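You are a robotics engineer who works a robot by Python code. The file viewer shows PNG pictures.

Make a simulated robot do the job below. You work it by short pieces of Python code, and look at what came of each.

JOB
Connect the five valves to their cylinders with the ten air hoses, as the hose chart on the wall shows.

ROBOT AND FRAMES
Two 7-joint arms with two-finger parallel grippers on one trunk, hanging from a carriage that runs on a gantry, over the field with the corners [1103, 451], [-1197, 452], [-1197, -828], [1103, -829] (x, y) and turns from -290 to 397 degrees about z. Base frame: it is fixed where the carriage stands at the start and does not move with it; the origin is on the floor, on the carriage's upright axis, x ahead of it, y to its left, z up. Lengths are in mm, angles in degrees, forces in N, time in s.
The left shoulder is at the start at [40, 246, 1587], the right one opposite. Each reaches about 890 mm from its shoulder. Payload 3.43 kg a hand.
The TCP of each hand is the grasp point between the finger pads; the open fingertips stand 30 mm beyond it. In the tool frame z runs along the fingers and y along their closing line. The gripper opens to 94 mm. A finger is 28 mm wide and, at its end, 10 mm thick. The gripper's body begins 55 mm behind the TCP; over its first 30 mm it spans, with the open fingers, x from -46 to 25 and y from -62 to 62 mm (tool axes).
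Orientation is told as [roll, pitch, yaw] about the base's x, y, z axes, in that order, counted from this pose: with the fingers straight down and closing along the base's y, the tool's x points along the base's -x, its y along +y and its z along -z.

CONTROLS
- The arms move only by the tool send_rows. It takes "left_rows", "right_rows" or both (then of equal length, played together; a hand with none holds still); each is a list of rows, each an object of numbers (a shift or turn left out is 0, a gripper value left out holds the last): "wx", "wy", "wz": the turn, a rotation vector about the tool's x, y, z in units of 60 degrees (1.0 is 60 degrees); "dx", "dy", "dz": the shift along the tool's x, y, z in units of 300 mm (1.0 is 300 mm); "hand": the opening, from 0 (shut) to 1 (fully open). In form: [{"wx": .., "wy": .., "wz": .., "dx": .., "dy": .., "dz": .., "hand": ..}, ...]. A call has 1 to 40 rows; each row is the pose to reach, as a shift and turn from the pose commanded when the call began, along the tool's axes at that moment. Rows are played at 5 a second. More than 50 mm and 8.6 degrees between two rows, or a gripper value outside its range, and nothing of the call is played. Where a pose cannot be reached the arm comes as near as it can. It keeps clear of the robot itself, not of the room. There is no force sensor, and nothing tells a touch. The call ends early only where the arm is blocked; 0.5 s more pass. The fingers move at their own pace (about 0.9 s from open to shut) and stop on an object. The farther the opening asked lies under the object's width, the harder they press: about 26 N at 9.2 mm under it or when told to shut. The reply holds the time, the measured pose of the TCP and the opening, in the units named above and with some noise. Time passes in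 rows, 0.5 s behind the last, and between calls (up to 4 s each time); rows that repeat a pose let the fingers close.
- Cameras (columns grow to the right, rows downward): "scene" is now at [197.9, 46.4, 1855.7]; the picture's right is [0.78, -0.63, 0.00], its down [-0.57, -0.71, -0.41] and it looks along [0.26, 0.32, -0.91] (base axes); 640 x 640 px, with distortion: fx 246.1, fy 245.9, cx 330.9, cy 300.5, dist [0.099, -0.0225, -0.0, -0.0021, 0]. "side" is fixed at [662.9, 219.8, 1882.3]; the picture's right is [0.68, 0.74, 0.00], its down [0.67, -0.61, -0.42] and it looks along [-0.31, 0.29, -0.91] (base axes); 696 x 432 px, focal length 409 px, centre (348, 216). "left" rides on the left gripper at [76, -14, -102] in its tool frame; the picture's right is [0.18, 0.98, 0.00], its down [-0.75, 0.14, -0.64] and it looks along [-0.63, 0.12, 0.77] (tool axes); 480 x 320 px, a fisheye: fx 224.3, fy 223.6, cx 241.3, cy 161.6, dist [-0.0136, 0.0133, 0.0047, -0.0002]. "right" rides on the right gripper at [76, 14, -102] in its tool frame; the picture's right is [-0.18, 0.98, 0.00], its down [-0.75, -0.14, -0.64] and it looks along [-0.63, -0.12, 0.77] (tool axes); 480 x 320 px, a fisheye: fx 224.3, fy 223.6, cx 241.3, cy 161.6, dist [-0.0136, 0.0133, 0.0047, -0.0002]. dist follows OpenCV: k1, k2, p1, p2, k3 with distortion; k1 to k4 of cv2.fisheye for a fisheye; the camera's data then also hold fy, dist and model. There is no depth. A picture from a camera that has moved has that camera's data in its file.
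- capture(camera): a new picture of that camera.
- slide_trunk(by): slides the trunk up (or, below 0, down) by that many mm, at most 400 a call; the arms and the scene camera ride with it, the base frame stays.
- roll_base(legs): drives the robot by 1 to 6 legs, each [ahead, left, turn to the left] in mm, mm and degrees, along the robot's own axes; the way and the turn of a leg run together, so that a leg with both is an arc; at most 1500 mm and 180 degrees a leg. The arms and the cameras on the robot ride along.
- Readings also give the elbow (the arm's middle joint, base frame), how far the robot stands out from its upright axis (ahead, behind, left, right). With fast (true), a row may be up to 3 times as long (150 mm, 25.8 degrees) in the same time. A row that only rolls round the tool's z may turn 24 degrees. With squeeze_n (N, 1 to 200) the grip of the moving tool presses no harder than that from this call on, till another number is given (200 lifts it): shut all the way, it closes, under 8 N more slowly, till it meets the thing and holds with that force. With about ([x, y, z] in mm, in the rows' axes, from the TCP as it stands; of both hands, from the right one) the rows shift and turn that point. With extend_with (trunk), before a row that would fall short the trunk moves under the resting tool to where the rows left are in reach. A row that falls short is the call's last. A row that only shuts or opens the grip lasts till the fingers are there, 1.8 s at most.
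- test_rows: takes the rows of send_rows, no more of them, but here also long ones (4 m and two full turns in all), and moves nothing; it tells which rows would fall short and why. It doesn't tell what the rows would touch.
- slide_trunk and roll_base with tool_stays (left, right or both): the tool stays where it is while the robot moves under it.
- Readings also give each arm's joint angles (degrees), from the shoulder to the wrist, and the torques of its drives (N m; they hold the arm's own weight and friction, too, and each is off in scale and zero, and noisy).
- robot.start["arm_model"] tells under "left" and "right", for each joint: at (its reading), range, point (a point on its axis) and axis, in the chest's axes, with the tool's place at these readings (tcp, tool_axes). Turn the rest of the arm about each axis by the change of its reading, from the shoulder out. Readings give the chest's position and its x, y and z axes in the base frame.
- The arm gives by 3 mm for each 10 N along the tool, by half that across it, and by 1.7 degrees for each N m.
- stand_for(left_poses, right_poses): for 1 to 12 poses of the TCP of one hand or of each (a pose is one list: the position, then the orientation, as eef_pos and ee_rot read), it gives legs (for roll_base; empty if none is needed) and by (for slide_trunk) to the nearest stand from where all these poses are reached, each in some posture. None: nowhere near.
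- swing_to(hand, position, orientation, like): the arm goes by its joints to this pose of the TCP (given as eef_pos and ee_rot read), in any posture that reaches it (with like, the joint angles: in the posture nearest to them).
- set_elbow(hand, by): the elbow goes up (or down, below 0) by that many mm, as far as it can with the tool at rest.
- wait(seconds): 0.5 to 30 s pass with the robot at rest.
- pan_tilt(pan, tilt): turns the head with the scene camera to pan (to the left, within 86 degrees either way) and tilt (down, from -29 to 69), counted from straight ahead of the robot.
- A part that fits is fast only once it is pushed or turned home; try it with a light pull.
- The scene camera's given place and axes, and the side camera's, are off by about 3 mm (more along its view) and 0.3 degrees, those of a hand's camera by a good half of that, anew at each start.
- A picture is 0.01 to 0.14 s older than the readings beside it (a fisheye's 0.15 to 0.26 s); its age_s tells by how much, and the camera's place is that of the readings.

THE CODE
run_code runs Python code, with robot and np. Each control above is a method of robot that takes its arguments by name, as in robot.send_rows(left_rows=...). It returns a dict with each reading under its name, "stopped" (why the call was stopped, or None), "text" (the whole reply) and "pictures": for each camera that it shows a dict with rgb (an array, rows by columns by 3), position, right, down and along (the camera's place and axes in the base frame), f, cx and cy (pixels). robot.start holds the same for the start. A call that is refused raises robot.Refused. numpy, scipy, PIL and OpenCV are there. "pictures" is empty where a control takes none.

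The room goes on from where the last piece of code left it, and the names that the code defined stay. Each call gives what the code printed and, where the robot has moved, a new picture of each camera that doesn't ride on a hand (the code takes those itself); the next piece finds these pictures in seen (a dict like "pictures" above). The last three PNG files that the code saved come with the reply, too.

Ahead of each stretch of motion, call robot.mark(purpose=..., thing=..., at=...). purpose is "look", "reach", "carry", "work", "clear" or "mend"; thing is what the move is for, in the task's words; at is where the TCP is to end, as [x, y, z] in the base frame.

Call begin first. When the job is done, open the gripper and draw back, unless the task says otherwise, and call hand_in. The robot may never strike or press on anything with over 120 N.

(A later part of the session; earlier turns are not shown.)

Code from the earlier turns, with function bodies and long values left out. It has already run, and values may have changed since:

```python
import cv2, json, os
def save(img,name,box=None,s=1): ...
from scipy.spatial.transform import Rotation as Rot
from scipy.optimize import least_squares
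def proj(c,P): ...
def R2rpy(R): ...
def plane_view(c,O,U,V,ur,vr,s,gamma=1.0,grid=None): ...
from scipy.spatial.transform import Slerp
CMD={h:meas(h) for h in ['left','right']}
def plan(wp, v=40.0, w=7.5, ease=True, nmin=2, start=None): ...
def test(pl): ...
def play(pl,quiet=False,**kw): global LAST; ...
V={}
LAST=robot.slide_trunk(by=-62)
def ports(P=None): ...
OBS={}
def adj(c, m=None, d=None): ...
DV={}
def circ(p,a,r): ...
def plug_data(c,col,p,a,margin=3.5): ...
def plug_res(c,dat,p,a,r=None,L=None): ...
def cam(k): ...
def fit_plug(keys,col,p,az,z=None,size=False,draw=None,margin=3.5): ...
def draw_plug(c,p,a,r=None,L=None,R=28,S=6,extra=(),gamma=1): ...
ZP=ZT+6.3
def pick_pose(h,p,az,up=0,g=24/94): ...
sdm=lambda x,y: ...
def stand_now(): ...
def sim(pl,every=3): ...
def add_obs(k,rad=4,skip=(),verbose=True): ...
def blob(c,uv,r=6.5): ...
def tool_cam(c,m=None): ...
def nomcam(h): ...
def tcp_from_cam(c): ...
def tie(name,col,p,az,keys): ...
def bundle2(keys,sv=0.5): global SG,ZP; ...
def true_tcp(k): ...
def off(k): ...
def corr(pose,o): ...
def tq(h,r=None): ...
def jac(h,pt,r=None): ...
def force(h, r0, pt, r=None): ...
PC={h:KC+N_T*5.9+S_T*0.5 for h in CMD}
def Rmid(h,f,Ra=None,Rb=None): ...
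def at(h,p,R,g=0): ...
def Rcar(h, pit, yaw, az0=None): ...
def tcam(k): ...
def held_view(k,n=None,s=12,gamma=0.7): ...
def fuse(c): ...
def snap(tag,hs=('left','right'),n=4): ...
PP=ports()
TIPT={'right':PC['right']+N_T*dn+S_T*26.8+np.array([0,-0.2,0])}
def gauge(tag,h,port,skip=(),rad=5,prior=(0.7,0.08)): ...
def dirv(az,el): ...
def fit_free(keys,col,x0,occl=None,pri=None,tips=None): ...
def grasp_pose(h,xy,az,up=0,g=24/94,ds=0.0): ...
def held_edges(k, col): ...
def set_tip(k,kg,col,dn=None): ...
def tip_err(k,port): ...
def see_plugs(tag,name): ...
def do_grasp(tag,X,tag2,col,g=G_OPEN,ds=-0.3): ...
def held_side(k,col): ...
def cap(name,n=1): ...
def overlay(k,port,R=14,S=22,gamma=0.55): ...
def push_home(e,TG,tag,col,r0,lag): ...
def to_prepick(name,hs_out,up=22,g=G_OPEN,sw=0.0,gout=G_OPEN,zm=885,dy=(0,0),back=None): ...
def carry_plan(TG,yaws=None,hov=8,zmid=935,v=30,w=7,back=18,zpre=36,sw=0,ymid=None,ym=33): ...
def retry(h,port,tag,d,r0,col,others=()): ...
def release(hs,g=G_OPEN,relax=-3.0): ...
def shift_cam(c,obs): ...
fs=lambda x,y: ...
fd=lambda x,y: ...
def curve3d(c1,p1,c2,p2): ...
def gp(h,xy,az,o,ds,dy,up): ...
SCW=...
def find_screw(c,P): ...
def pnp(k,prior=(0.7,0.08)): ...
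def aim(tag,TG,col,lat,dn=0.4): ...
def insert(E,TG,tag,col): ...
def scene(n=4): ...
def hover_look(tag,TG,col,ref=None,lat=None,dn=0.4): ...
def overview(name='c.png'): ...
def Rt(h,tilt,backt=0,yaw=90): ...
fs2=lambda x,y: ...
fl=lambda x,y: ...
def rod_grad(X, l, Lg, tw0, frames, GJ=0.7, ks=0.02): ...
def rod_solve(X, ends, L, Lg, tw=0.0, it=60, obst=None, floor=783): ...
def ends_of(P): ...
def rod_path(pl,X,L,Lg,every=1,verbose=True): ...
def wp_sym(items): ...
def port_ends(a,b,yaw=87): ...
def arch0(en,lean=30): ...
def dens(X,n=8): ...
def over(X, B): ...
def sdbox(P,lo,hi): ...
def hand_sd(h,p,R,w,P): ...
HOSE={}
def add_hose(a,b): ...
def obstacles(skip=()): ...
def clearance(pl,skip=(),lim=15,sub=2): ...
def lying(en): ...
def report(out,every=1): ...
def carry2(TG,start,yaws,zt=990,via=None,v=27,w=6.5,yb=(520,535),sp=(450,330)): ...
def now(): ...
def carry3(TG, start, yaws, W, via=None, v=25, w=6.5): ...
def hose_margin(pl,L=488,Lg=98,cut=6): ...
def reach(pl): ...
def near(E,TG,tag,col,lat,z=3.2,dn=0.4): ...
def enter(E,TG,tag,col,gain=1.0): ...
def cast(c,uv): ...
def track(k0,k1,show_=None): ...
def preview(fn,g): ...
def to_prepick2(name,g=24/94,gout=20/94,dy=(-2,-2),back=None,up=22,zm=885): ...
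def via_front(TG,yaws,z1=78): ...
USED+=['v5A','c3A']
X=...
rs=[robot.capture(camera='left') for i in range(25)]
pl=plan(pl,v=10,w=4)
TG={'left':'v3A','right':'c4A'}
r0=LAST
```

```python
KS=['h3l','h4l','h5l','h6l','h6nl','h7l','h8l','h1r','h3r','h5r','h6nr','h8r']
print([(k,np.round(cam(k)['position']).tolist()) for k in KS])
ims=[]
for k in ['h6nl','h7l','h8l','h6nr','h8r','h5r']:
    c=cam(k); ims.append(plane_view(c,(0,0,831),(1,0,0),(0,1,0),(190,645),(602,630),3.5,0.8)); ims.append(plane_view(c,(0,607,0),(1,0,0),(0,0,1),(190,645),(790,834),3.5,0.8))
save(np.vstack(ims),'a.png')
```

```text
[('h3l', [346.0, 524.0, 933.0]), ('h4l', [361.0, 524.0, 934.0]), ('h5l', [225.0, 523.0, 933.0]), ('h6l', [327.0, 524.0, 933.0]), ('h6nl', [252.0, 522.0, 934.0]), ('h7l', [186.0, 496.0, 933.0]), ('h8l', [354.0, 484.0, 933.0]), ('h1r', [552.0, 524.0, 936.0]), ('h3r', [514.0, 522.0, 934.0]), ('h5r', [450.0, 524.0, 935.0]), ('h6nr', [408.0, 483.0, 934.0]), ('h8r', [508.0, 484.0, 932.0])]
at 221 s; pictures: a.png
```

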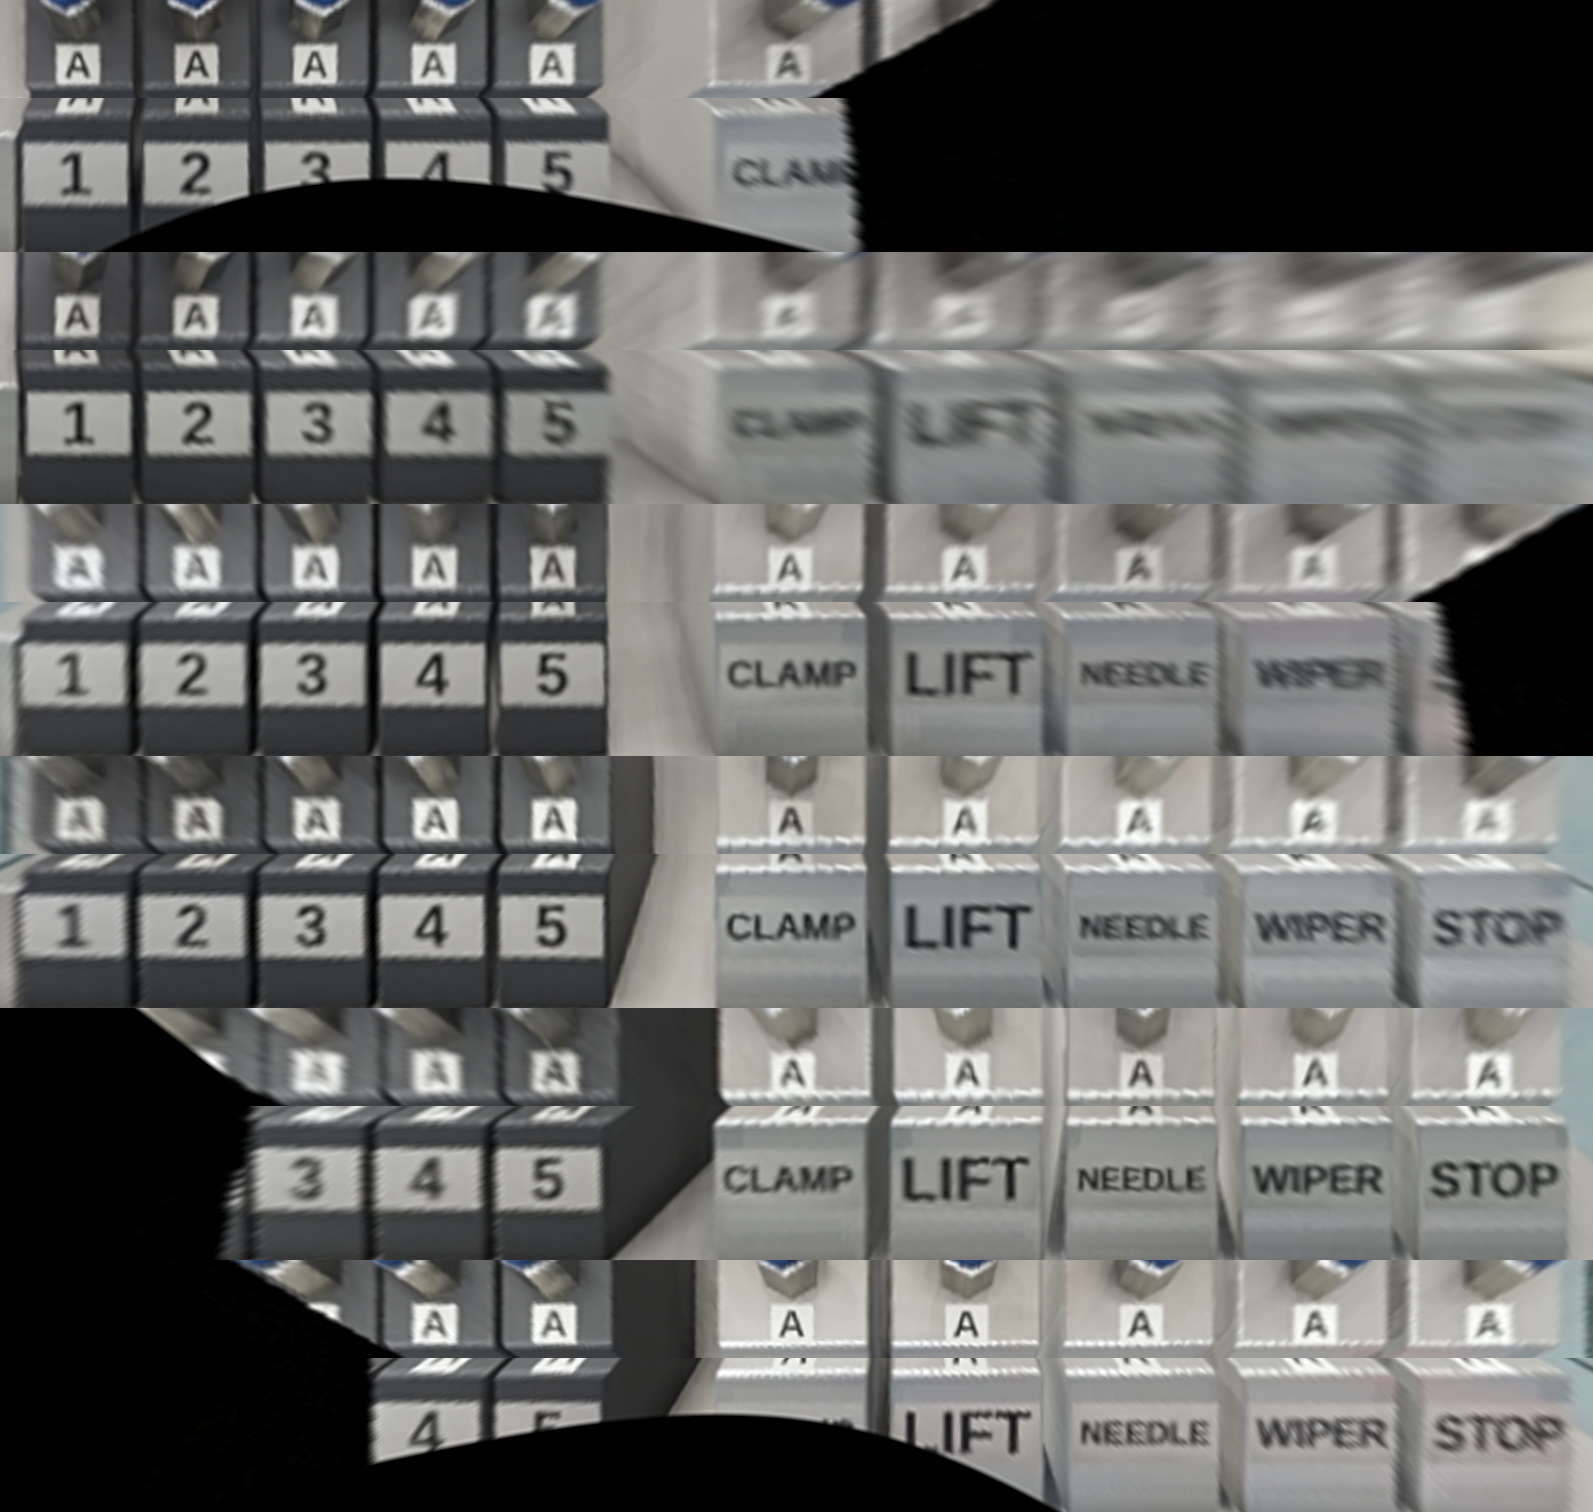

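```python
LAB={}
for k_ in PP:
    if k_[-1]=='A':
        x=PP[k_][0]; LAB['t'+k_[:2]]=dict(P=np.array([x,611.3,831.]),U=np.array([1.,0,0]),W=np.array([0,1.,0]),s=(7.5,6.0) if k_[0]=='v' else (5.5,4.8))
        LAB['f'+k_[:2]]=dict(P=np.array([x,605.5,813.8]),U=np.array([1.,0,0]),W=np.array([0,0,1.]),s=(9,11) if k_[0]=='v' else (20,8))
def rect(c,L,m=0,S=4):
    g=plane_view(c,L['P'],L['U'],L['W'],(-L['s'][0]-m,L['s'][0]+m+1e-6),(-L['s'][1]-m-1e-6,L['s'][1]+m),S).astype(np.float32).mean(2); return g
def lab_vis(c,L,dmax=230):
    cs=np.array([L['P']+a*L['U']*(L['s'][0]+1.5)+b*L['W']*(L['s'][1]+1.5) for a in(-1,0,1) for b in(-1,1)]); uv=proj(c,cs); d=L['P']-c['position']; n=np.linalg.norm(d)
    return (uv[:,0]>3).all() and (uv[:,0]<476).all() and (uv[:,1]>2).all() and (uv[:,1]<150).all() and (np.linalg.norm(uv-[241,161],axis=1)<250).all() and n<dmax and abs(np.cross(L['U'],L['W'])@d)/n>0.35
def lab_match(c,L,m=3,S=4):
    g=rect(c,L,m,S); r=cv2.matchTemplate(g,L['T'],cv2.TM_CCOEFF_NORMED); i,j=np.unravel_index(r.argmax(),r.shape)
    if not(0<i<r.shape[0]-1 and 0<j<r.shape[1]-1): return None,0
    dj=(r[i,j-1]-r[i,j+1])/2/(r[i,j-1]-2*r[i,j]+r[i,j+1]); di=(r[i-1,j]-r[i+1,j])/2/(r[i-1,j]-2*r[i,j]+r[i+1,j])
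    return proj(c,L['P']+L['U']*((j+dj)/S-m)-L['W']*((i+di)/S-m)),float(r[i,j])
KS=['h1l','h2l','h3l','h4l','h5l','h6l','h6nl','h7l','n7l','h8l','n8l','h1r','h3r','h5r','h6r','h6nr','h7r','h8r','n8r','h6nbr','h6nbl','n8bl','h5bl','h5br','h3br']
KS=[k for k in KS if k in V and k in DV]
LO={}
def lab_obs(k):
    c=cam(k); LO[k]={}
    for n,L in LAB.items():
        if 'T' in L and lab_vis(c,L):
            u,s=lab_match(c,L)
            if s>0.78: LO[k][n]=u
def pnp2(k,prior=(0.7,0.08)):
    pp=ports(); ns=list(OBS[k]); P=[pp[n] for n in ns]; U=[OBS[k][n] for n in ns]; W=[0.2]*len(ns)
    for n in SCW:
        u=find_screw(adj(V[k]),SCW[n])
        if u is not None: P.append(SCW[n]); U.append(u); W.append(0.3)
    for n,u in LO.get(k,{}).items(): P.append(LAB[n]['P']); U.append(u); W.append(0.17)
    P=np.array(P); U=np.array(U); W=np.array(W)[:,None]
    s=least_squares(lambda d:np.r_[((proj(adj(V[k],None,d),P)-U)/W).ravel(),d/([prior[0]]*3+[prior[1]]*3)],np.zeros(6),loss='soft_l1',f_scale=2)
    e=proj(adj(V[k],None,s.x),P)-U
    return s.x,np.sqrt((e**2).mean()),np.sqrt(np.diag(np.linalg.inv(s.jac.T@s.jac))),len(P)
DV0={k:DV[k].copy() for k in KS}
for it in range(3):
    for n,L in LAB.items():
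        ks=[k for k in KS if lab_vis(cam(k),L)]
        if not ks: continue
        kb=max(ks,key=lambda k:(lambda d:abs(np.cross(L['U'],L['W'])@d)/np.linalg.norm(d)**3)(L['P']-cam(k)['position'])); L['T']=rect(cam(kb),L); L['ref']=kb
    for k in KS: lab_obs(k)
    for rep in range(3):
        for n,L in LAB.items():
            ks=[k for k in KS if n in LO[k]]
            if len(ks)<3: continue
            cs=[cam(k) for k in ks]; P0=L['P'].copy()
            s=least_squares(lambda P:np.r_[np.concatenate([proj(c,P)-LO[k][n] for c,k in zip(cs,ks)])/0.2,(P-P0)/3],P0,loss='soft_l1',f_scale=2); L['P']=s.x; L['n']=len(ks); L['rms']=np.sqrt((s.fun[:-3]**2).mean())*0.2
        if it>0:
            for k in KS: DV[k]=pnp2(k)[0]
for n,L in LAB.items(): print(n,L['P'],L.get('n'),round(L.get('rms',9),2),L.get('ref'))
for k in KS: d,rms,sd_,n=pnp2(k); print(k,n,len(LO[k]),'rms %.2f'%rms,(d-DV0[k])[:3],sd_[:3])
```

```text
tv1 [211.86 612.11 830.69] 14 0.04 h5bl
fv1 [212.1  605.81 813.97] 13 0.04 h5bl
tc1 [415.51 611.77 830.61] 18 0.06 h5br
fc1 [415.67 606.   813.44] 9 0.02 h5br
tv2 [245.88 611.8  830.7 ] 15 0.04 h6nbl
fv2 [245.86 605.88 813.55] 13 0.03 h6nbl
tc2 [465.81 611.71 830.6 ] 16 0.07 h5br
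fc2 [465.74 605.92 813.55] 10 0.05 h5br
tv3 [280.02 611.88 830.66] 16 0.04 h6nbl
fv3 [280.01 605.93 813.43] 12 0.03 h6nbl
tc3 [516.44 611.73 830.57] 12 0.04 h3br
fc3 [516.43 605.86 813.07] 9 0.03 h3br
tv4 [313.91 611.84 830.62] 16 0.04 h6l
fv4 [313.68 605.95 813.46] 10 0.03 h6nbl
tc4 [565.93 611.57 830.49] 9 0.06 h1r
fc4 [567.03 605.88 813.16] 8 0.05 h3br
tv5 [347.77 611.79 830.6 ] 23 0.05 h3l
fv5 [347.78 606.   813.15] 12 0.03 n8bl
tc5 [616.51 611.87 830.33] 8 0.04 h1r
fc5 [615.63 605.96 814.28] 8 0.04 h6r
h1l 22 8 rms 0.12 [ 0.05 -0.05  0.01] [0.12 0.13 0.13]
h2l 24 8 rms 0.13 [ 0.07 -0.01  0.03] [0.12 0.13 0.13]
h3l 26 11 rms 0.13 [-0.05  0.04 -0.02] [0.1  0.12 0.12]
h4l 26 11 rms 0.12 [ 0.04  0.01 -0.  ] [0.11 0.12 0.12]
h5l 14 5 rms 0.14 [ 0.08  0.1  -0.07] [0.15 0.16 0.17]
h6l 21 10 rms 0.11 [-0.02  0.07  0.02] [0.12 0.13 0.12]
h6nl 13 6 rms 0.14 [-0.2   0.12  0.01] [0.16 0.15 0.15]
h7l 14 10 rms 0.13 [-0.14 -0.04  0.  ] [0.17 0.23 0.23]
n7l 14 10 rms 0.09 [ 0.09  0.01 -0.02] [0.17 0.22 0.21]
h8l 19 14 rms 0.13 [ 0.08 -0.16  0.04] [0.17 0.16 0.18]
n8l 20 15 rms 0.21 [ 0.11 -0.26  0.02] [0.16 0.15 0.18]
h1r 18 6 rms 0.22 [-0.   -0.04 -0.08] [0.14 0.14 0.15]
h3r 20 9 rms 0.19 [0.05 0.01 0.07] [0.11 0.14 0.13]
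h5r 23 9 rms 0.16 [-0.09 -0.   -0.15] [0.11 0.13 0.13]
h6r 15 8 rms 0.17 [-0.03  0.44 -0.28] [0.18 0.2  0.2 ]
h6nr 21 13 rms 0.16 [ 0.07 -0.07  0.1 ] [0.16 0.15 0.17]
h7r 7 2 rms 0.14 [ 0.04 -0.07  0.06] [0.16 0.23 0.28]
h8r 15 11 rms 0.05 [-0.13  0.02  0.02] [0.16 0.16 0.18]
n8r 15 11 rms 0.05 [-0.13 -0.05  0.06] [0.16 0.16 0.18]
h6nbr 22 15 rms 0.11 [ 0.3  -0.1   0.06] [0.13 0.13 0.17]
h6nbl 15 10 rms 0.10 [0.03 0.04 0.05] [0.13 0.13 0.13]
n8bl 19 15 rms 0.09 [ 0.06  0.03 -0.15] [0.14 0.13 0.18]
h5bl 19 10 rms 0.18 [0.1  0.16 0.01] [0.12 0.13 0.13]
h5br 23 12 rms 0.22 [-0.12  0.04 -0.06] [0.09 0.11 0.12]
h3br 24 12 rms 0.36 [ 0.27 -0.1   0.19] [0.1  0.11 0.12]
at 221 s; pictures: none, as the robot has not moved
```

```python
def pnp(k,prior=(0.7,0.08)):
    for i in range(2):
        lab_obs(k); out=pnp2(k,prior); DV[k]=out[0]
    return out
def gauge(tag,h,port,skip=(),rad=5,prior=(0.7,0.08)):
    k=tag+h[0]; snap(tag,(h,),3); add_obs(k,rad,skip=tuple(skip)+(port,),verbose=False)
    d,rms,sd_,n=pnp(k,prior)
    p,R=true_tcp(k); e=p+R@TIPT[h]-PP[port]; print(k,n,'marks; rms %.2f; tip-port'%rms,e); return e
SC=scene(5); SD=cap('side',5)
s1=np.array([(279,430),(274,370),(278,290),(295,245),(345,212),(390,186),(430,183),(480,207),(520,245),(550,300),(564,360),(562,420)])/6+[325-65,340-65]
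d1=(np.array([(935,395),(955,340),(1010,280),(1060,225),(1110,198),(1160,197),(1230,208),(1280,240),(1303,290),(1308,360),(1297,425),(1255,490),(1210,535),(1170,590)])-[780,0])/5+[425-78,205-78]
print([[p.tolist() for p in q[:2]] for q in curve3d(SC,s1,SD,d1)]); print(HOSE['v5Ac3A'][1:-1:2].round().tolist())
YW={'left':87,'right':87}
for W in ([(203,652,465,885,46,30,30),(245,600,530,965,74,54,54)],[(203,652,480,900,46,30,30),(245,600,540,978,74,54,54)]):
    wp,pl=carry3(TG,now(),YW,W,via=via_front(TG,YW,85))
    m,out=hose_margin(pl,cut=6); print(W,m,len(pl['left']),reach(pl)); clearance(pl,skip=list(TG.values()),lim=12); report(out[12:])
```

```text
[[[350.0, 641.0, 932.0], [351.0, 640.0, 936.0]], [[347.0, 675.0, 937.0], [348.0, 674.0, 942.0]], [[351.0, 717.0, 959.0]], [[360.0, 745.0, 956.0]], [[391.0, 760.0, 971.0]], [[417.0, 778.0, 963.0]], [[441.0, 790.0, 934.0], [441.0, 789.0, 938.0]], [], [[491.0, 733.0, 984.0], [491.0, 732.0, 988.0]], [[510.0, 710.0, 950.0], [509.0, 709.0, 954.0]], [[517.0, 676.0, 939.0], [517.0, 676.0, 943.0]], [[516.0, 646.0, 916.0], [516.0, 645.0, 919.0]]]
[[348.0, 627.0, 868.0], [346.0, 640.0, 904.0], [344.0, 672.0, 927.0], [350.0, 710.0, 935.0], [366.0, 746.0, 935.0], [394.0, 773.0, 932.0], [432.0, 783.0, 931.0], [470.0, 773.0, 932.0], [498.0, 746.0, 935.0], [514.0, 710.0, 935.0], [520.0, 672.0, 927.0], [518.0, 640.0, 904.0], [516.0, 627.0, 868.0]]
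[(203, 652, 465, 885, 46, 30, 30), (245, 600, 530, 965, 74, 54, 54)] (32, 'v2Bc1A', 16) 26 True
left []
right []
0 [226. 500. 939.] [625. 500. 939.] mid [425. 589. 903.] []
1 [232. 509. 955.] [616. 509. 955.] mid [424. 610. 927.] []
2 [239. 518. 968.] [607. 518. 968.] mid [423. 629. 949.] []
3 [246. 530. 976.] [600. 530. 976.] mid [423. 647. 965.] []
4 [251. 543. 977.] [594. 543. 977.] mid [422. 665. 973.] []
5 [255. 555. 976.] [590. 555. 976.] mid [422. 680. 980.] []
6 [258. 568. 975.] [587. 568. 975.] mid [423. 693. 985.] []
7 [262. 580. 973.] [584. 580. 973.] mid [423. 707. 990.] []
8 [266. 595. 969.] [580. 595. 969.] mid [423. 723. 993.] []
9 [273. 611. 957.] [573. 611. 957.] mid [423. 744. 985.] []
10 [277. 621. 936.] [569. 620. 936.] mid [423. 756. 965.] []
11 [280. 626. 913.] [566. 626. 913.] mid [423. 763. 942.] [('v5Bc3B', [349.0, 737.0, 956.0], -2), ('v1Bc2B', [418.0, 763.0, 943.0], -5), ('v4Bc5A', [478.0, 749.0, 950.0], -6), ('v4Ac5B', [478.0, 749.0, 950.0], -4), ('v4Ac5B', [483.0, 747.0, 951.0], -2), ('v2Bc1A', [410.0, 762.0, 943.0], 8), ('v2Ac1B', [391.0, 758.0, 945.0], 7)]
12 [280. 627. 895.] [566. 627. 895.] mid [423. 764. 924.] [('v5Bc3B', [349.0, 738.0, 938.0], -21), ('v5Bc3B', [521.0, 713.0, 946.0], 2), ('v1Bc2B', [415.0, 764.0, 925.0], -23), ('v4Bc5A', [483.0, 748.0, 933.0], -23), ('v4Ac5B', [483.0, 748.0, 933.0], -20), ('v2Bc1A', [410.0, 763.0, 925.0], -10), ('v2Ac1B', [391.0, 759.0, 927.0], -11), ('v5Ac3A', [370.0, 751.0, 932.0], -3), ('v5Ac3A', [508.0, 728.0, 942.0], 6)]
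13 [280. 627. 889.] [566. 627. 889.] mid [423. 764. 918.] [('v5Bc3B', [349.0, 738.0, 932.0], -27), ('v5Bc3B', [521.0, 714.0, 940.0], -4), ('v1Bc2B', [415.0, 764.0, 919.0], -29), ('v4Bc5A', [483.0, 748.0, 927.0], -29), ('v4Ac5B', [483.0, 748.0, 927.0], -26), ('v2Bc1A', [410.0, 763.0, 919.0], -16), ('v2Ac1B', [391.0, 759.0, 921.0], -17), ('v5Ac3A', [370.0, 751.0, 926.0], -9), ('v5Ac3A', [508.0, 728.0, 936.0], 0)]
[(203, 652, 480, 900, 46, 30, 30), (245, 600, 540, 978, 74, 54, 54)] (37, 'v4Ac5B', 19) 26 True
left []
right []
0 [225. 513. 953.] [626. 513. 953.] mid [425. 602. 918.] []
1 [232. 521. 969.] [616. 521. 969.] mid [424. 622. 941.] []
2 [239. 530. 982.] [608. 530. 982.] mid [423. 640. 963.] []
3 [246. 540. 989.] [600. 540. 989.] mid [423. 657. 978.] []
4 [251. 552. 989.] [594. 552. 989.] mid [422. 673. 986.] []
5 [255. 562. 987.] [590. 562. 987.] mid [422. 686. 991.] []
6 [258. 572. 984.] [587. 572. 984.] mid [423. 698. 994.] []
7 [261. 583. 980.] [584. 583. 980.] mid [423. 710. 997.] []
8 [266. 595. 972.] [580. 595. 972.] mid [423. 724. 996.] []
9 [272. 610. 957.] [574. 610. 957.] mid [423. 743. 985.] []
10 [277. 620. 936.] [569. 620. 936.] mid [423. 755. 965.] [('v4Bc5A', [455.0, 751.0, 968.0], 11)]
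11 [280. 626. 913.] [566. 626. 913.] mid [423. 763. 942.] [('v5Bc3B', [349.0, 737.0, 956.0], -2), ('v1Bc2B', [418.0, 763.0, 943.0], -5), ('v4Bc5A', [478.0, 749.0, 950.0], -6), ('v4Ac5B', [478.0, 749.0, 950.0], -4), ('v4Ac5B', [483.0, 747.0, 951.0], -2), ('v2Bc1A', [410.0, 762.0, 943.0], 8), ('v2Ac1B', [391.0, 758.0, 945.0], 7)]
12 [280. 627. 895.] [566. 627. 895.] mid [423. 764. 924.] [('v5Bc3B', [349.0, 738.0, 938.0], -21), ('v5Bc3B', [521.0, 713.0, 946.0], 2), ('v1Bc2B', [415.0, 764.0, 925.0], -23), ('v4Bc5A', [483.0, 748.0, 933.0], -23), ('v4Ac5B', [483.0, 748.0, 933.0], -20), ('v2Bc1A', [410.0, 763.0, 925.0], -10), ('v2Ac1B', [391.0, 759.0, 927.0], -11), ('v5Ac3A', [370.0, 751.0, 932.0], -3), ('v5Ac3A', [508.0, 728.0, 942.0], 6)]
13 [280. 627. 889.] [566. 627. 889.] mid [423. 764. 918.] [('v5Bc3B', [349.0, 738.0, 932.0], -27), ('v5Bc3B', [521.0, 714.0, 940.0], -4), ('v1Bc2B', [415.0, 764.0, 919.0], -29), ('v4Bc5A', [483.0, 748.0, 927.0], -29), ('v4Ac5B', [483.0, 748.0, 927.0], -26), ('v2Bc1A', [410.0, 763.0, 919.0], -16), ('v2Ac1B', [391.0, 759.0, 921.0], -17), ('v5Ac3A', [370.0, 751.0, 926.0], -9), ('v5Ac3A', [508.0, 728.0, 936.0], 0)]
at 221 s; pictures: scene, side
```

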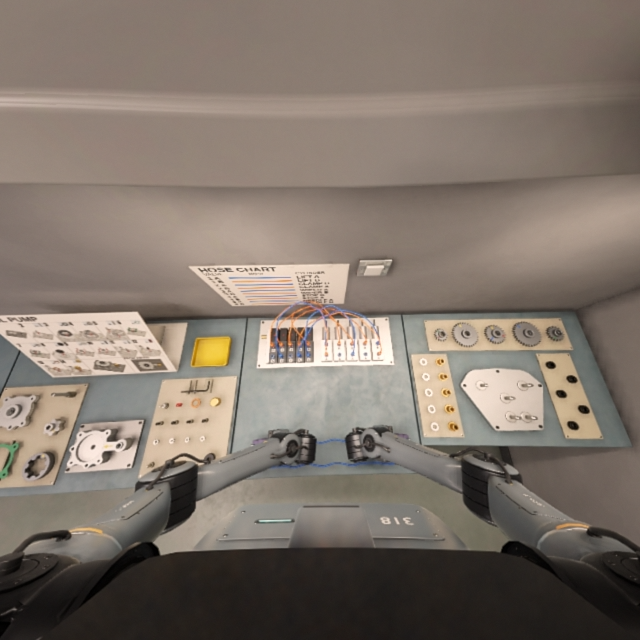

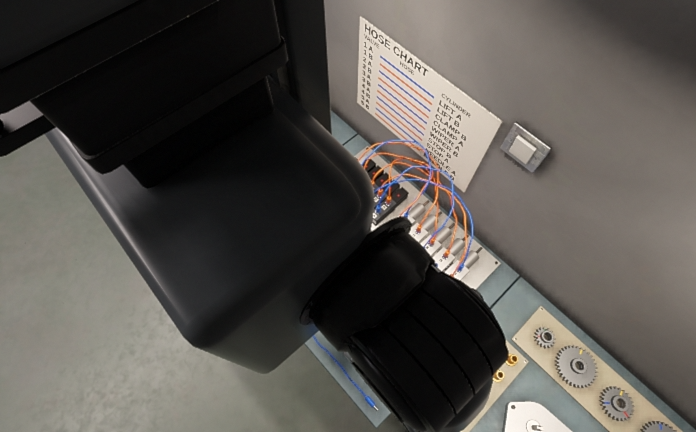

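```python
wp,pl=carry3(TG,now(),YW,[(203,652,470,888,46,30,30),(245,600,535,968,74,54,54)],via=via_front(TG,YW,85))
sim({h:pl[h][:6] for h in pl},2)
if reach(pl):
    robot.mark(purpose='carry',thing='blue hose for valve 3A to WIPER A',at=pl['right'][-1][0].round().tolist())
    r=play(pl)
    if not r['stopped']:
        lat={'left':0.4,'right':-0.3}
        E=hover_look('h9',TG,'b','g10',lat=lat)
    overview()
```

```text
left 0 tcp [190. 338. 814.] q [   0.   18.  -81.   66.  -17. -101.   10.] e 0.0 m 14 elbow [ 101.  320. 1193.] w5 [285. 353. 979.] w6 [343. 340. 927.]
left 2 tcp [191. 338. 848.] q [ -2.  29. -79.  85. -19. -99.  10.] e 0.0 m 16 elbow [  41.  311. 1213.] w5 [ 255.  352. 1030.] w6 [320. 338. 988.]
left 4 tcp [193. 366. 872.] q [ -7.  36. -68.  97. -19. -93.   7.] e 0.0 m 22 elbow [   4.  294. 1233.] w5 [ 224.  376. 1071.] w6 [ 292.  374. 1034.]
left 5 tcp [193. 386. 881.] q [-11.  36. -59. 101. -18. -90.   4.] e 0.0 m 25 elbow [  -2.  278. 1238.] w5 [ 210.  390. 1085.] w6 [ 279.  398. 1050.]
right 0 tcp [663. 338. 814.] q [   2.   18.  -82.   65.  -23. -101.   14.] e 0.0 m 14 elbow [ 747.  312. 1193.] w5 [567. 358. 978.] w6 [510. 340. 927.]
right 2 tcp [662. 338. 848.] q [ -0.  29. -79.  85. -26. -99.  14.] e 0.0 m 16 elbow [ 807.  299. 1213.] w5 [ 597.  357. 1030.] w6 [533. 338. 988.]
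right 4 tcp [661. 366. 872.] q [ -5.  35. -68.  97. -26. -92.  11.] e 0.0 m 23 elbow [ 842.  281. 1232.] w5 [ 629.  381. 1071.] w6 [ 561.  374. 1033.]
right 5 tcp [661. 386. 880.] q [ -9.  36. -59. 100. -26. -90.   8.] e 0.0 m 25 elbow [ 847.  265. 1236.] w5 [ 644.  396. 1086.] w6 [ 575.  398. 1049.]
left pos [278.4 603.2 893.8] meas-cmd [-0.25 -1.09 -0.05] rot [ 0.19 -0.17 -0.22] w 10.7 q [-29.  -9.  -7.  95.  11. -31. -12.]
right pos [566.6 604.2 893.3] meas-cmd [-0.57 -0.02 -0.55] rot [ 0.1   0.09 -0.04] w 10.5 q [-26.  -4. -14.  93.  14. -32.  -8.]
t 226.4 chest [423.2, 265.1, 1524.3] stopped None
h9l front 13.76 back -15.61 len 29.37 dn 0.40
  marks 15 rms 0.04 dv [-0.23 -0.18 -0.17 -0.01  0.01  0.  ] sd [0.18 0.17 0.18] tip-port [-0.32 -1.63  9.98]
h9r front 14.74 back -14.76 len 29.50 dn 0.40
  marks 13 rms 0.12 dv [-0.13  0.48  1.44  0.04 -0.03 -0.04] sd [0.2  0.18 0.19] tip-port [-0.18  0.53  9.81]
left axis [0.1 0.2] w 10.7
right axis [-0.02  0.17] w 10.5
at 226 s; pictures: scene, side, a.png, b.png, c.png
```

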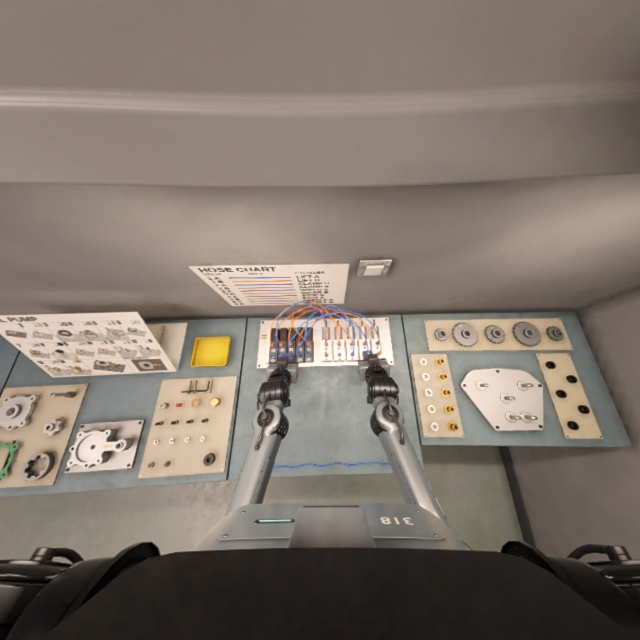

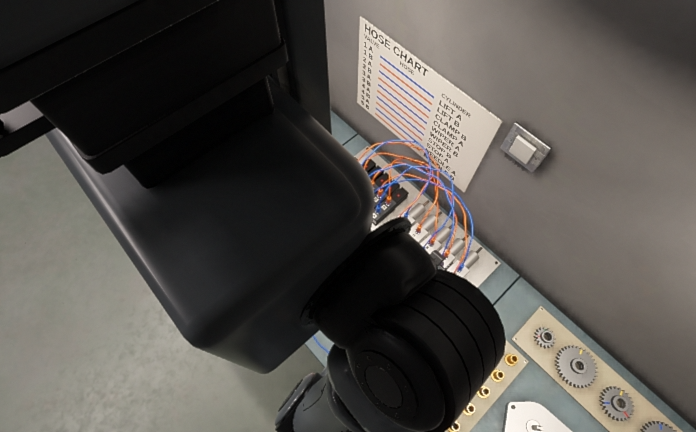

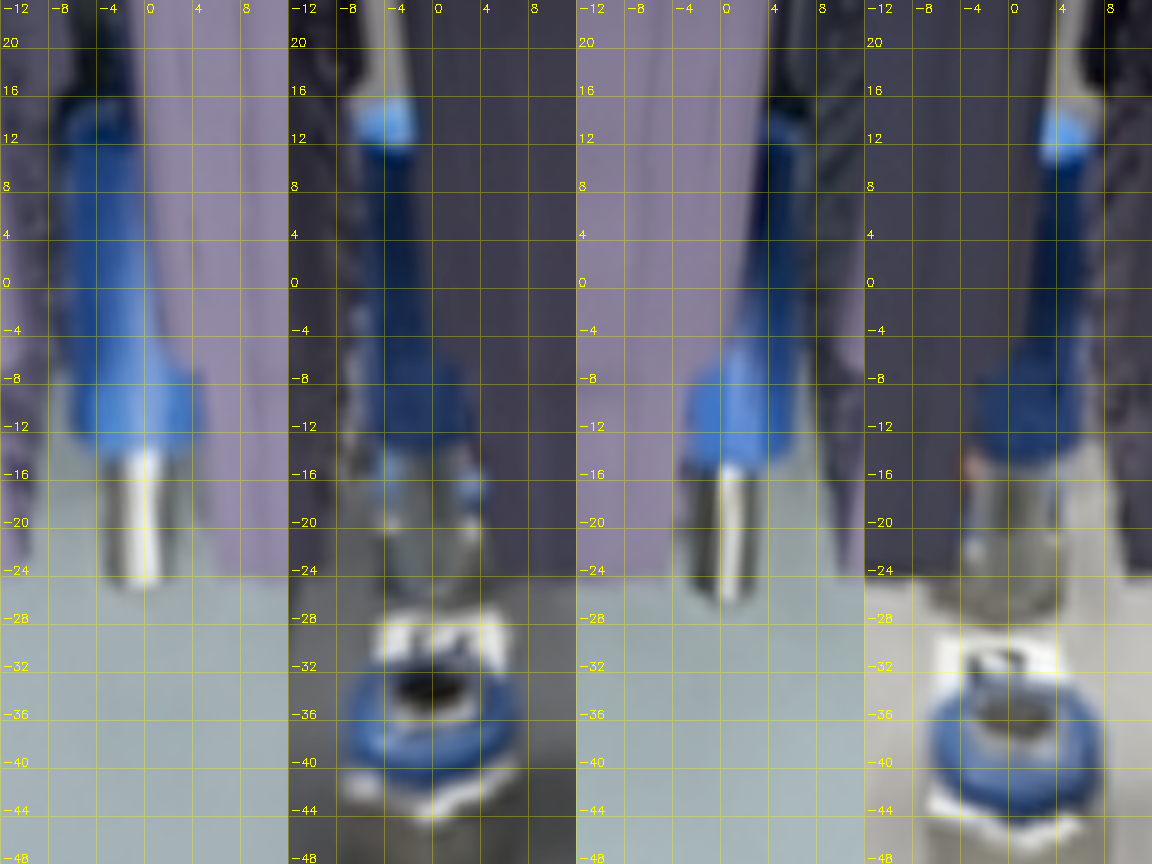

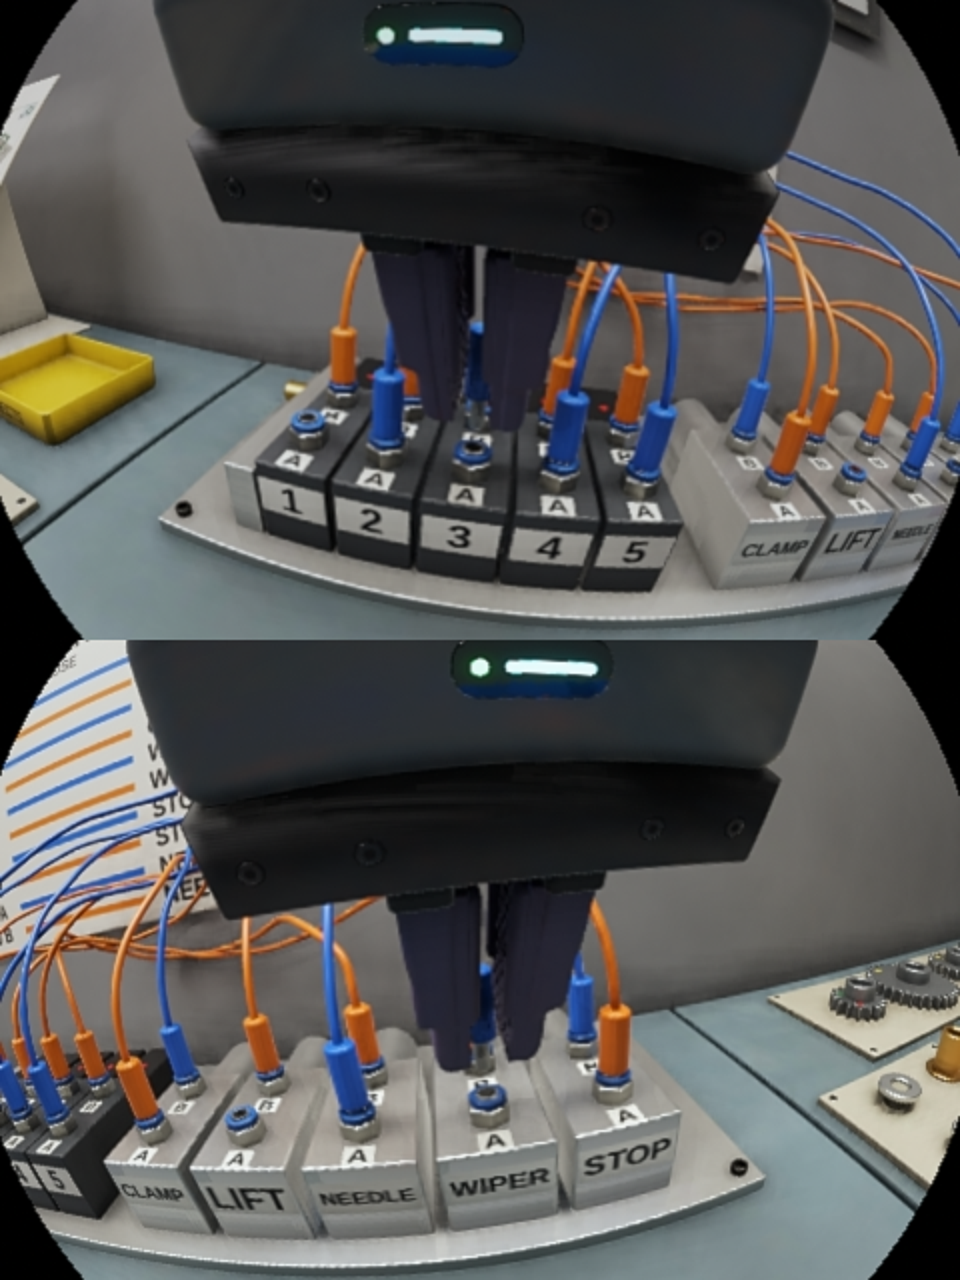

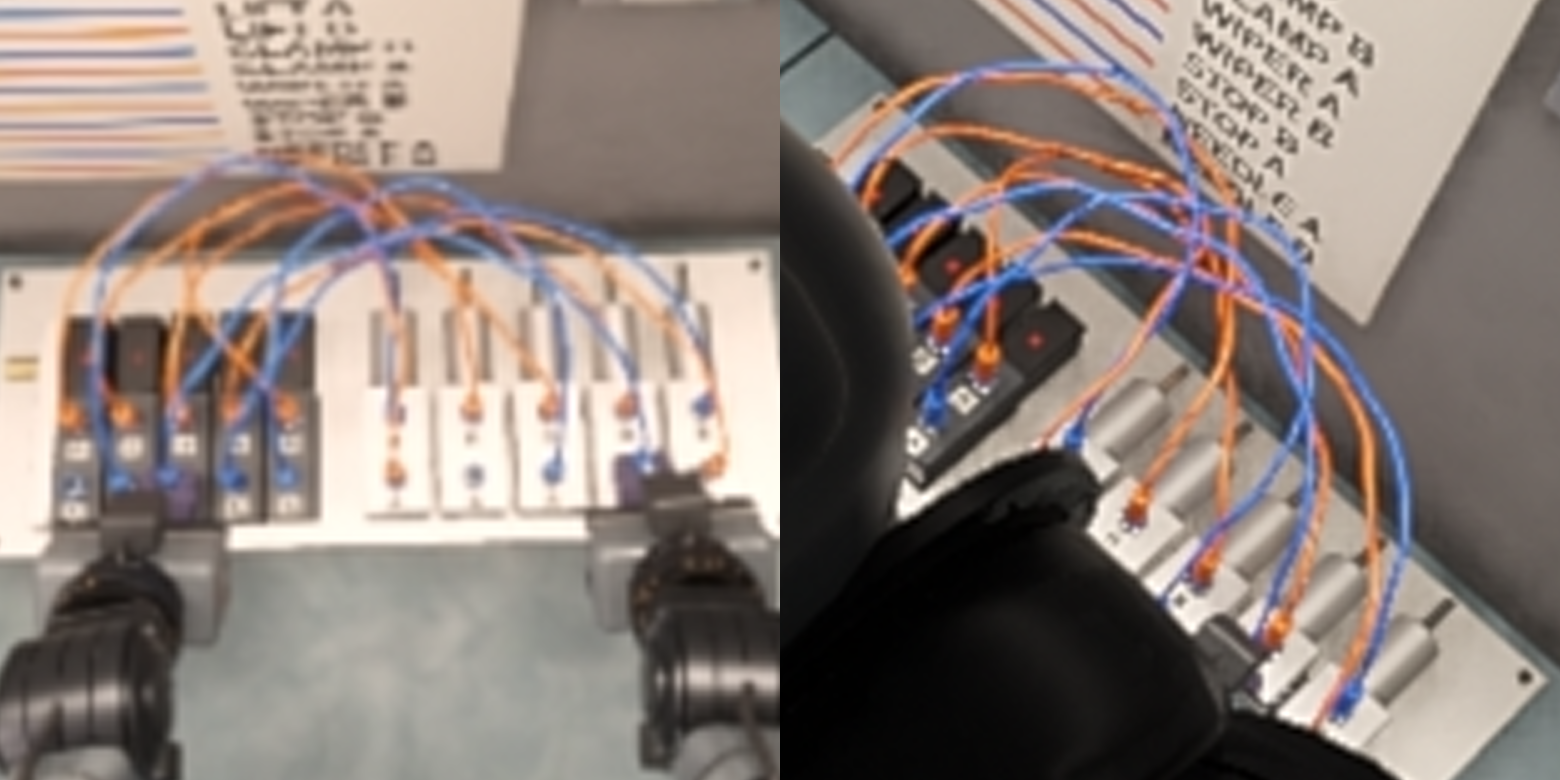

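```python
robot.mark(purpose='work',thing='blue hose into valve 3A and WIPER A',at=(CMD['right'][0]+[0,0,-22]).round().tolist())
lat={'left':0.25,'right':-0.55}
E['left'][0]+=0.15; E['right'][0]+=0.25
E2=near(E,TG,'n9','b',lat)
if all(np.linalg.norm(E2[h][:2])<1.6 for h in E2): ok,e=enter(E2,TG,'n9','b')
```

```text
n9l front 13.70 back -15.60 len 29.30 dn 0.40
  marks 15 rms 0.06 dv [-0.37  0.47 -0.42  0.   -0.04 -0.03] sd [0.17 0.16 0.18] tip-port [0.88 0.6  2.85]
n9r front 14.75 back -14.75 len 29.51 dn 0.40
  marks 12 rms 0.05 dv [ 0.26  0.95 -0.59  0.01 -0.08 -0.03] sd [0.2  0.17 0.19] tip-port [ 1.35 -0.37  1.63]
n9al 15 marks; rms 0.06; tip-port [ 0.1  -0.22 -3.06]
   F [-0.47 -4.31  6.38] edges [ 13.83 -15.58]
n9ar 12 marks; rms 0.06; tip-port [ 0.29 -0.41 -2.8 ]
   F [-0.14 -1.29  3.58] edges [ 14.72 -14.75]
n9bl 15 marks; rms 0.05; tip-port [  0.1   -0.11 -13.19]
   F [-0.79 -7.13 16.82]
n9br 12 marks; rms 0.06; tip-port [  0.14  -0.23 -13.28]
   F [ 0.61 -3.67 12.99]
n9cl 15 marks; rms 0.09; tip-port [  0.08  -0.27 -12.71]
   F [ 0.36 -0.61 -9.6 ] edges [ 18.27 -15.78]
n9cr 12 marks; rms 0.06; tip-port [  0.11  -0.34 -12.29]
   F [-0.23  1.04 -5.57] edges [ 20.3  -15.05]
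left pos [278.2 605.  871.2] meas-cmd [ 0.26 -0.32 -3.38] rot [-0.6  -0.05 -0.06] w 10.7 q [-27.  -9.  -7.  90.  11. -29. -11.]
right pos [566.  603.4 873.3] meas-cmd [ 0.25 -0.65 -2.4 ] rot [ 0.1   0.01 -0.2 ] w 10.4 q [-25.  -4. -14.  89.  13. -30.  -6.]
t 231.2 chest [423.1, 265.0, 1524.1] stopped None
ok True
at 231 s; pictures: scene, side, a.png
```

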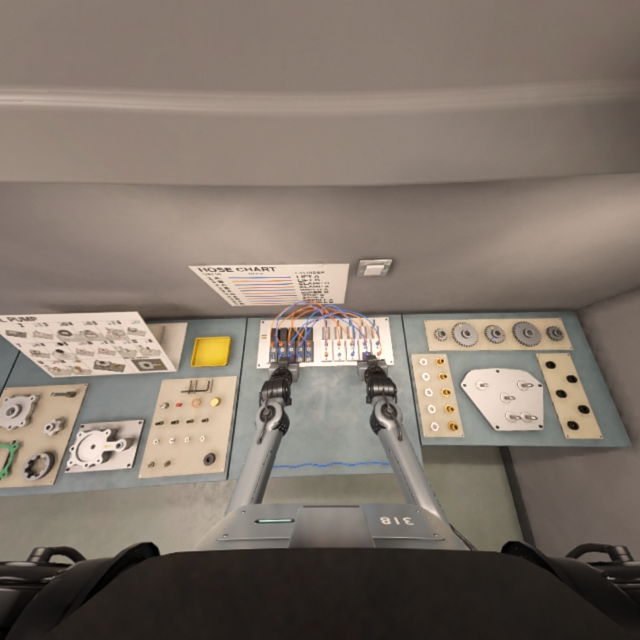

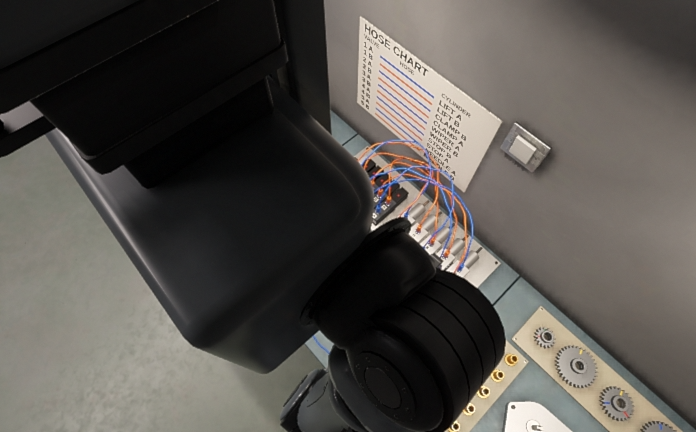

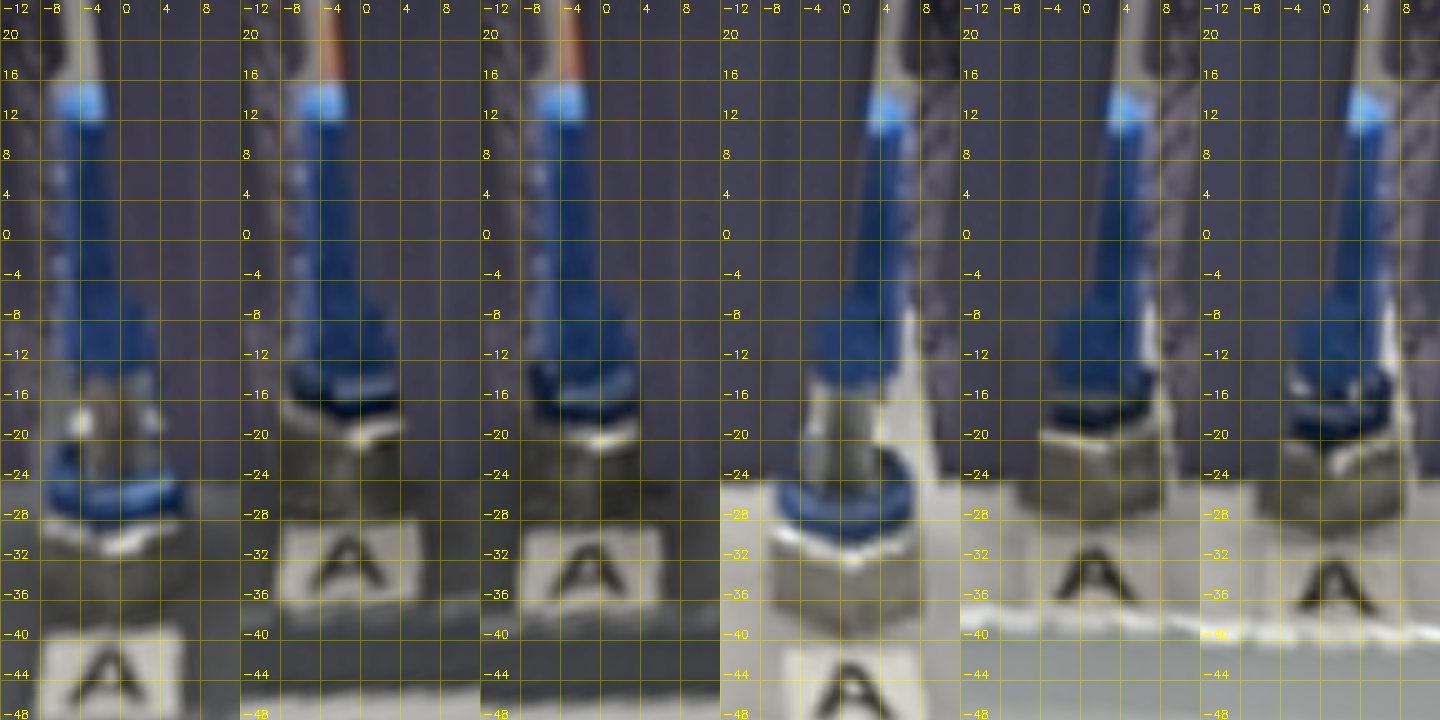

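```python
def redo(k):
    if k not in OBS: OBS[k]={}
    pnp(k); return true_tcp(k)[0]
for ks in (['h1r','i1r','i2r','i3r','i4r','i5r'],['h2l','j1l','j2l','j3l'],['h3r','h3ar','h3br','h3cr'],['h4l','h4al','h4bl','h4cl'],['h5r','h5ar','h5br','h5cr'],['h5l','h5bl','h5cl'],['h6l','h6al','h6bl','h6cl'],['h6r','h6dr','h6br','h6cr'],['h7al','h7bl','h7cl'],['h7ar','h7br','h7cr'],['h6nl','h6rl','h6nbl','h6ncl'],['h6nr','h6nar','h6nbr','h6ncr'],['n7l','n7al','n7bl','n7cl'],['n7r','n7ar','n7br','n7cr'],['n8l','n8al','n8bl','n8cl'],['n8r','n8ar','n8br','n8cr'],['n9l','n9al','n9bl','n9cl'],['n9r','n9ar','n9br','n9cr']):
    ks=[k for k in ks if k in V]; z=np.array([redo(k)[2] for k in ks]); zc=np.array([V[k]['cmd'][0][2] for k in ks]); h=V[ks[0]]['hand']
    print(ks[-1],'true',(z-z.min()).round(2),'cmd',(zc-z.min()-(zc[0]-z[0])).round(2),'q6 torque',[V[k]['read'][h+'_joint torques'][5] for k in ks])
```

```text
Traceback (most recent call last):
  File "code120", line 6, in <module>
    print(ks[-1],'true',(z-z.min()).round(2),'cmd',(zc-z.min()-(zc[0]-z[0])).round(2),'q6 torque',[V[k]['read'][h+'_joint torques'][5] for k in ks])
                                                                                                   ~~~~^^^^^^^^
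KeyError: 'read'
at 231 s; pictures: none, as the robot has not moved
```

```python
for ks in (['h1r','i1r','i2r','i3r','i4r','i5r'],['h2l','j1l','j2l','j3l'],['h3r','h3ar','h3br','h3cr'],['h4l','h4al','h4bl','h4cl'],['h5r','h5ar','h5br','h5cr'],['h5l','h5bl','h5cl'],['h6l','h6al','h6bl','h6cl'],['h6r','h6dr','h6br','h6cr'],['h7al','h7bl','h7cl'],['h7ar','h7br','h7cr'],['h6nl','h6rl','h6nbl','h6ncl'],['h6nr','h6nar','h6nbr','h6ncr'],['n7l','n7al','n7bl','n7cl'],['n7r','n7ar','n7br','n7cr'],['n8l','n8al','n8bl','n8cl'],['n8r','n8ar','n8br','n8cr'],['n9l','n9al','n9bl','n9cl'],['n9r','n9ar','n9br','n9cr']):
    ks=[k for k in ks if k in V]; z=np.array([redo(k)[2] for k in ks]); zc=np.array([V[k]['cmd'][0][2] for k in ks]); h=V[ks[0]]['hand']
    print(ks[-1],'true',(z-z.min()).round(2),'cmd',(zc-z.min()-(zc[0]-z[0])).round(2),'q6 torque',[V[k]['read'][h+'_joint torques'][5] if 'read' in V[k] else None for k in ks])
save(np.hstack([held_view(k,s=14)[420:700] for k in ('n8br','n8cr','n9br','n9cr')]),'a.png')
```

```text
i5r true [23.63  9.16  0.74  0.01  0.    0.45] cmd [23.63  8.38 -2.12 -4.32  1.88  4.18] q6 torque [None, 0.07, -0.07, -0.42, 0.61, 1.6]
j3l true [23.46  9.29  0.    0.15] cmd [23.46  7.97 -5.55  2.25] q6 torque [0.55, 0.15, -0.37, 0.9]
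h3cr true [20.86  9.31  0.    0.03] cmd [20.86  7.8  -4.77  3.53] q6 torque [0.61, 0.28, -0.23, 1.12]
h4cl true [22.16  9.99  0.    0.12] cmd [22.16  7.77 -5.47  2.83] q6 torque [0.45, 0.21, -0.16, 1.02]
h5cr true [23.96  9.1   0.    0.18] cmd [23.96  7.72 -4.67  3.63] q6 torque [0.6, 0.57, -0.8, 0.26]
h5cl true [21.84  0.    0.49] cmd [21.84 -5.28  3.02] q6 torque [0.37, -0.1, 0.81]
h6cl true [20.82  8.6   0.    0.25] cmd [20.82  7.4  -4.84  3.46] q6 torque [0.53, 0.41, 0.26, 0.74]
h6cr true [23.74  9.14  0.    0.33] cmd [23.74  6.5  -4.89  3.41] q6 torque [0.49, 0.65, -0.08, 2.21]
h7cl true [9.15 0.   0.73] cmd [ 9.15 -3.05  5.25] q6 torque [0.39, -0.14, 1.0]
h7cr true [8.69 0.   0.41] cmd [ 8.69 -3.51  4.79] q6 torque [0.11, -0.6, 1.05]
h6ncl true [21.37  8.91  0.    0.17] cmd [21.37  6.44 -5.17  3.13] q6 torque [0.64, 0.59, -0.34, 1.4]
h6ncr true [20.83  9.65  0.    0.37] cmd [20.83  7.68 -4.58  3.72] q6 torque [0.49, 0.17, -0.59, 1.32]
n7cl true [17.3  10.23  0.    0.36] cmd [17.3   8.17 -4.03  4.27] q6 torque [0.64, 0.31, -0.51, 1.05]
n7cr true [17.22 10.51  0.    0.38] cmd [17.22  7.69 -5.25  3.05] q6 torque [0.49, 0.33, -0.29, 0.73]
n8cl true [16.07  9.64  0.    0.26] cmd [16.07  7.62 -4.58  3.72] q6 torque [0.53, 0.43, -0.21, 1.58]
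n8cr true [17.28 11.28  0.    0.05] cmd [17.28  7.57 -4.63  3.67] q6 torque [0.69, 0.29, -0.41, 1.6]
n9cl true [16.18 10.26  0.    0.91] cmd [16.18  7.83 -4.61  3.69] q6 torque [0.59, 0.6, -0.35, 1.89]
n9cr true [15.18 10.65  0.    1.29] cmd [15.18  8.05 -4.65  3.65] q6 torque [0.55, 0.39, -0.47, 1.16]
at 231 s; pictures: a.png
```

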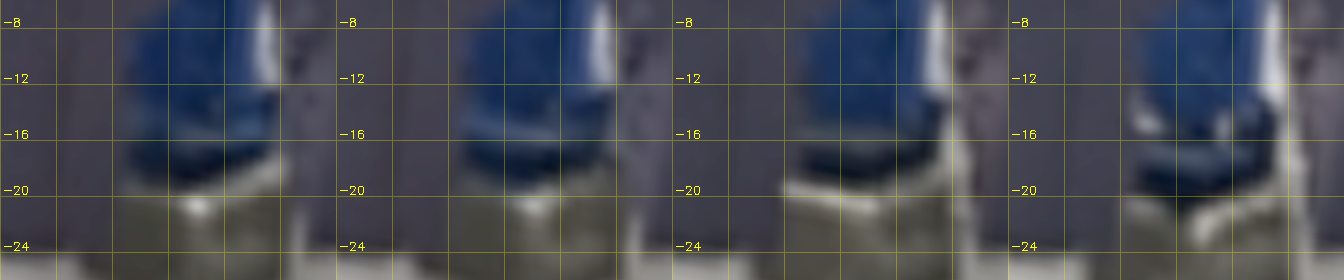

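```python
robot.mark(purpose='work',thing='light pull on the blue hose in valve 3A and WIPER A',at=(CMD['right'][0]+[0,0,2.5]).round().tolist())
r0=V['n9l']['read']
play({h:[(CMD[h][0]+[0,0,2.5],CMD[h][1],0)] for h in CMD},True)
for h in CMD: gauge('n9d',h,TG[h],USED+list(TG.values())); print('   F',force(h,r0,PP[TG[h]])[0],'edges',np.round(held_edges('n9d'+h[0],'b'),2),LAST[h+'_joint torques'])
save(np.vstack([np.hstack([held_view('n9'+s+h,s=14)[330:760] for s in 'bcd']) for h in 'lr']),'a.png')
```

```text
n9dl 13 marks; rms 0.04; tip-port [  0.08  -0.25 -10.96]
   F [  0.74  -1.71 -10.  ] edges [ 20.16 -15.7 ] [4.96, -5.11, -2.13, 14.04, -0.56, 2.29, -0.11]
n9dr 12 marks; rms 0.05; tip-port [  0.13  -0.31 -11.88]
   F [-0.77  2.65 -8.36] edges [ 20.59 -15.03] [1.41, -3.62, -1.84, 9.9, -0.03, 1.25, -0.01]
at 232 s; pictures: scene, side, a.png
```

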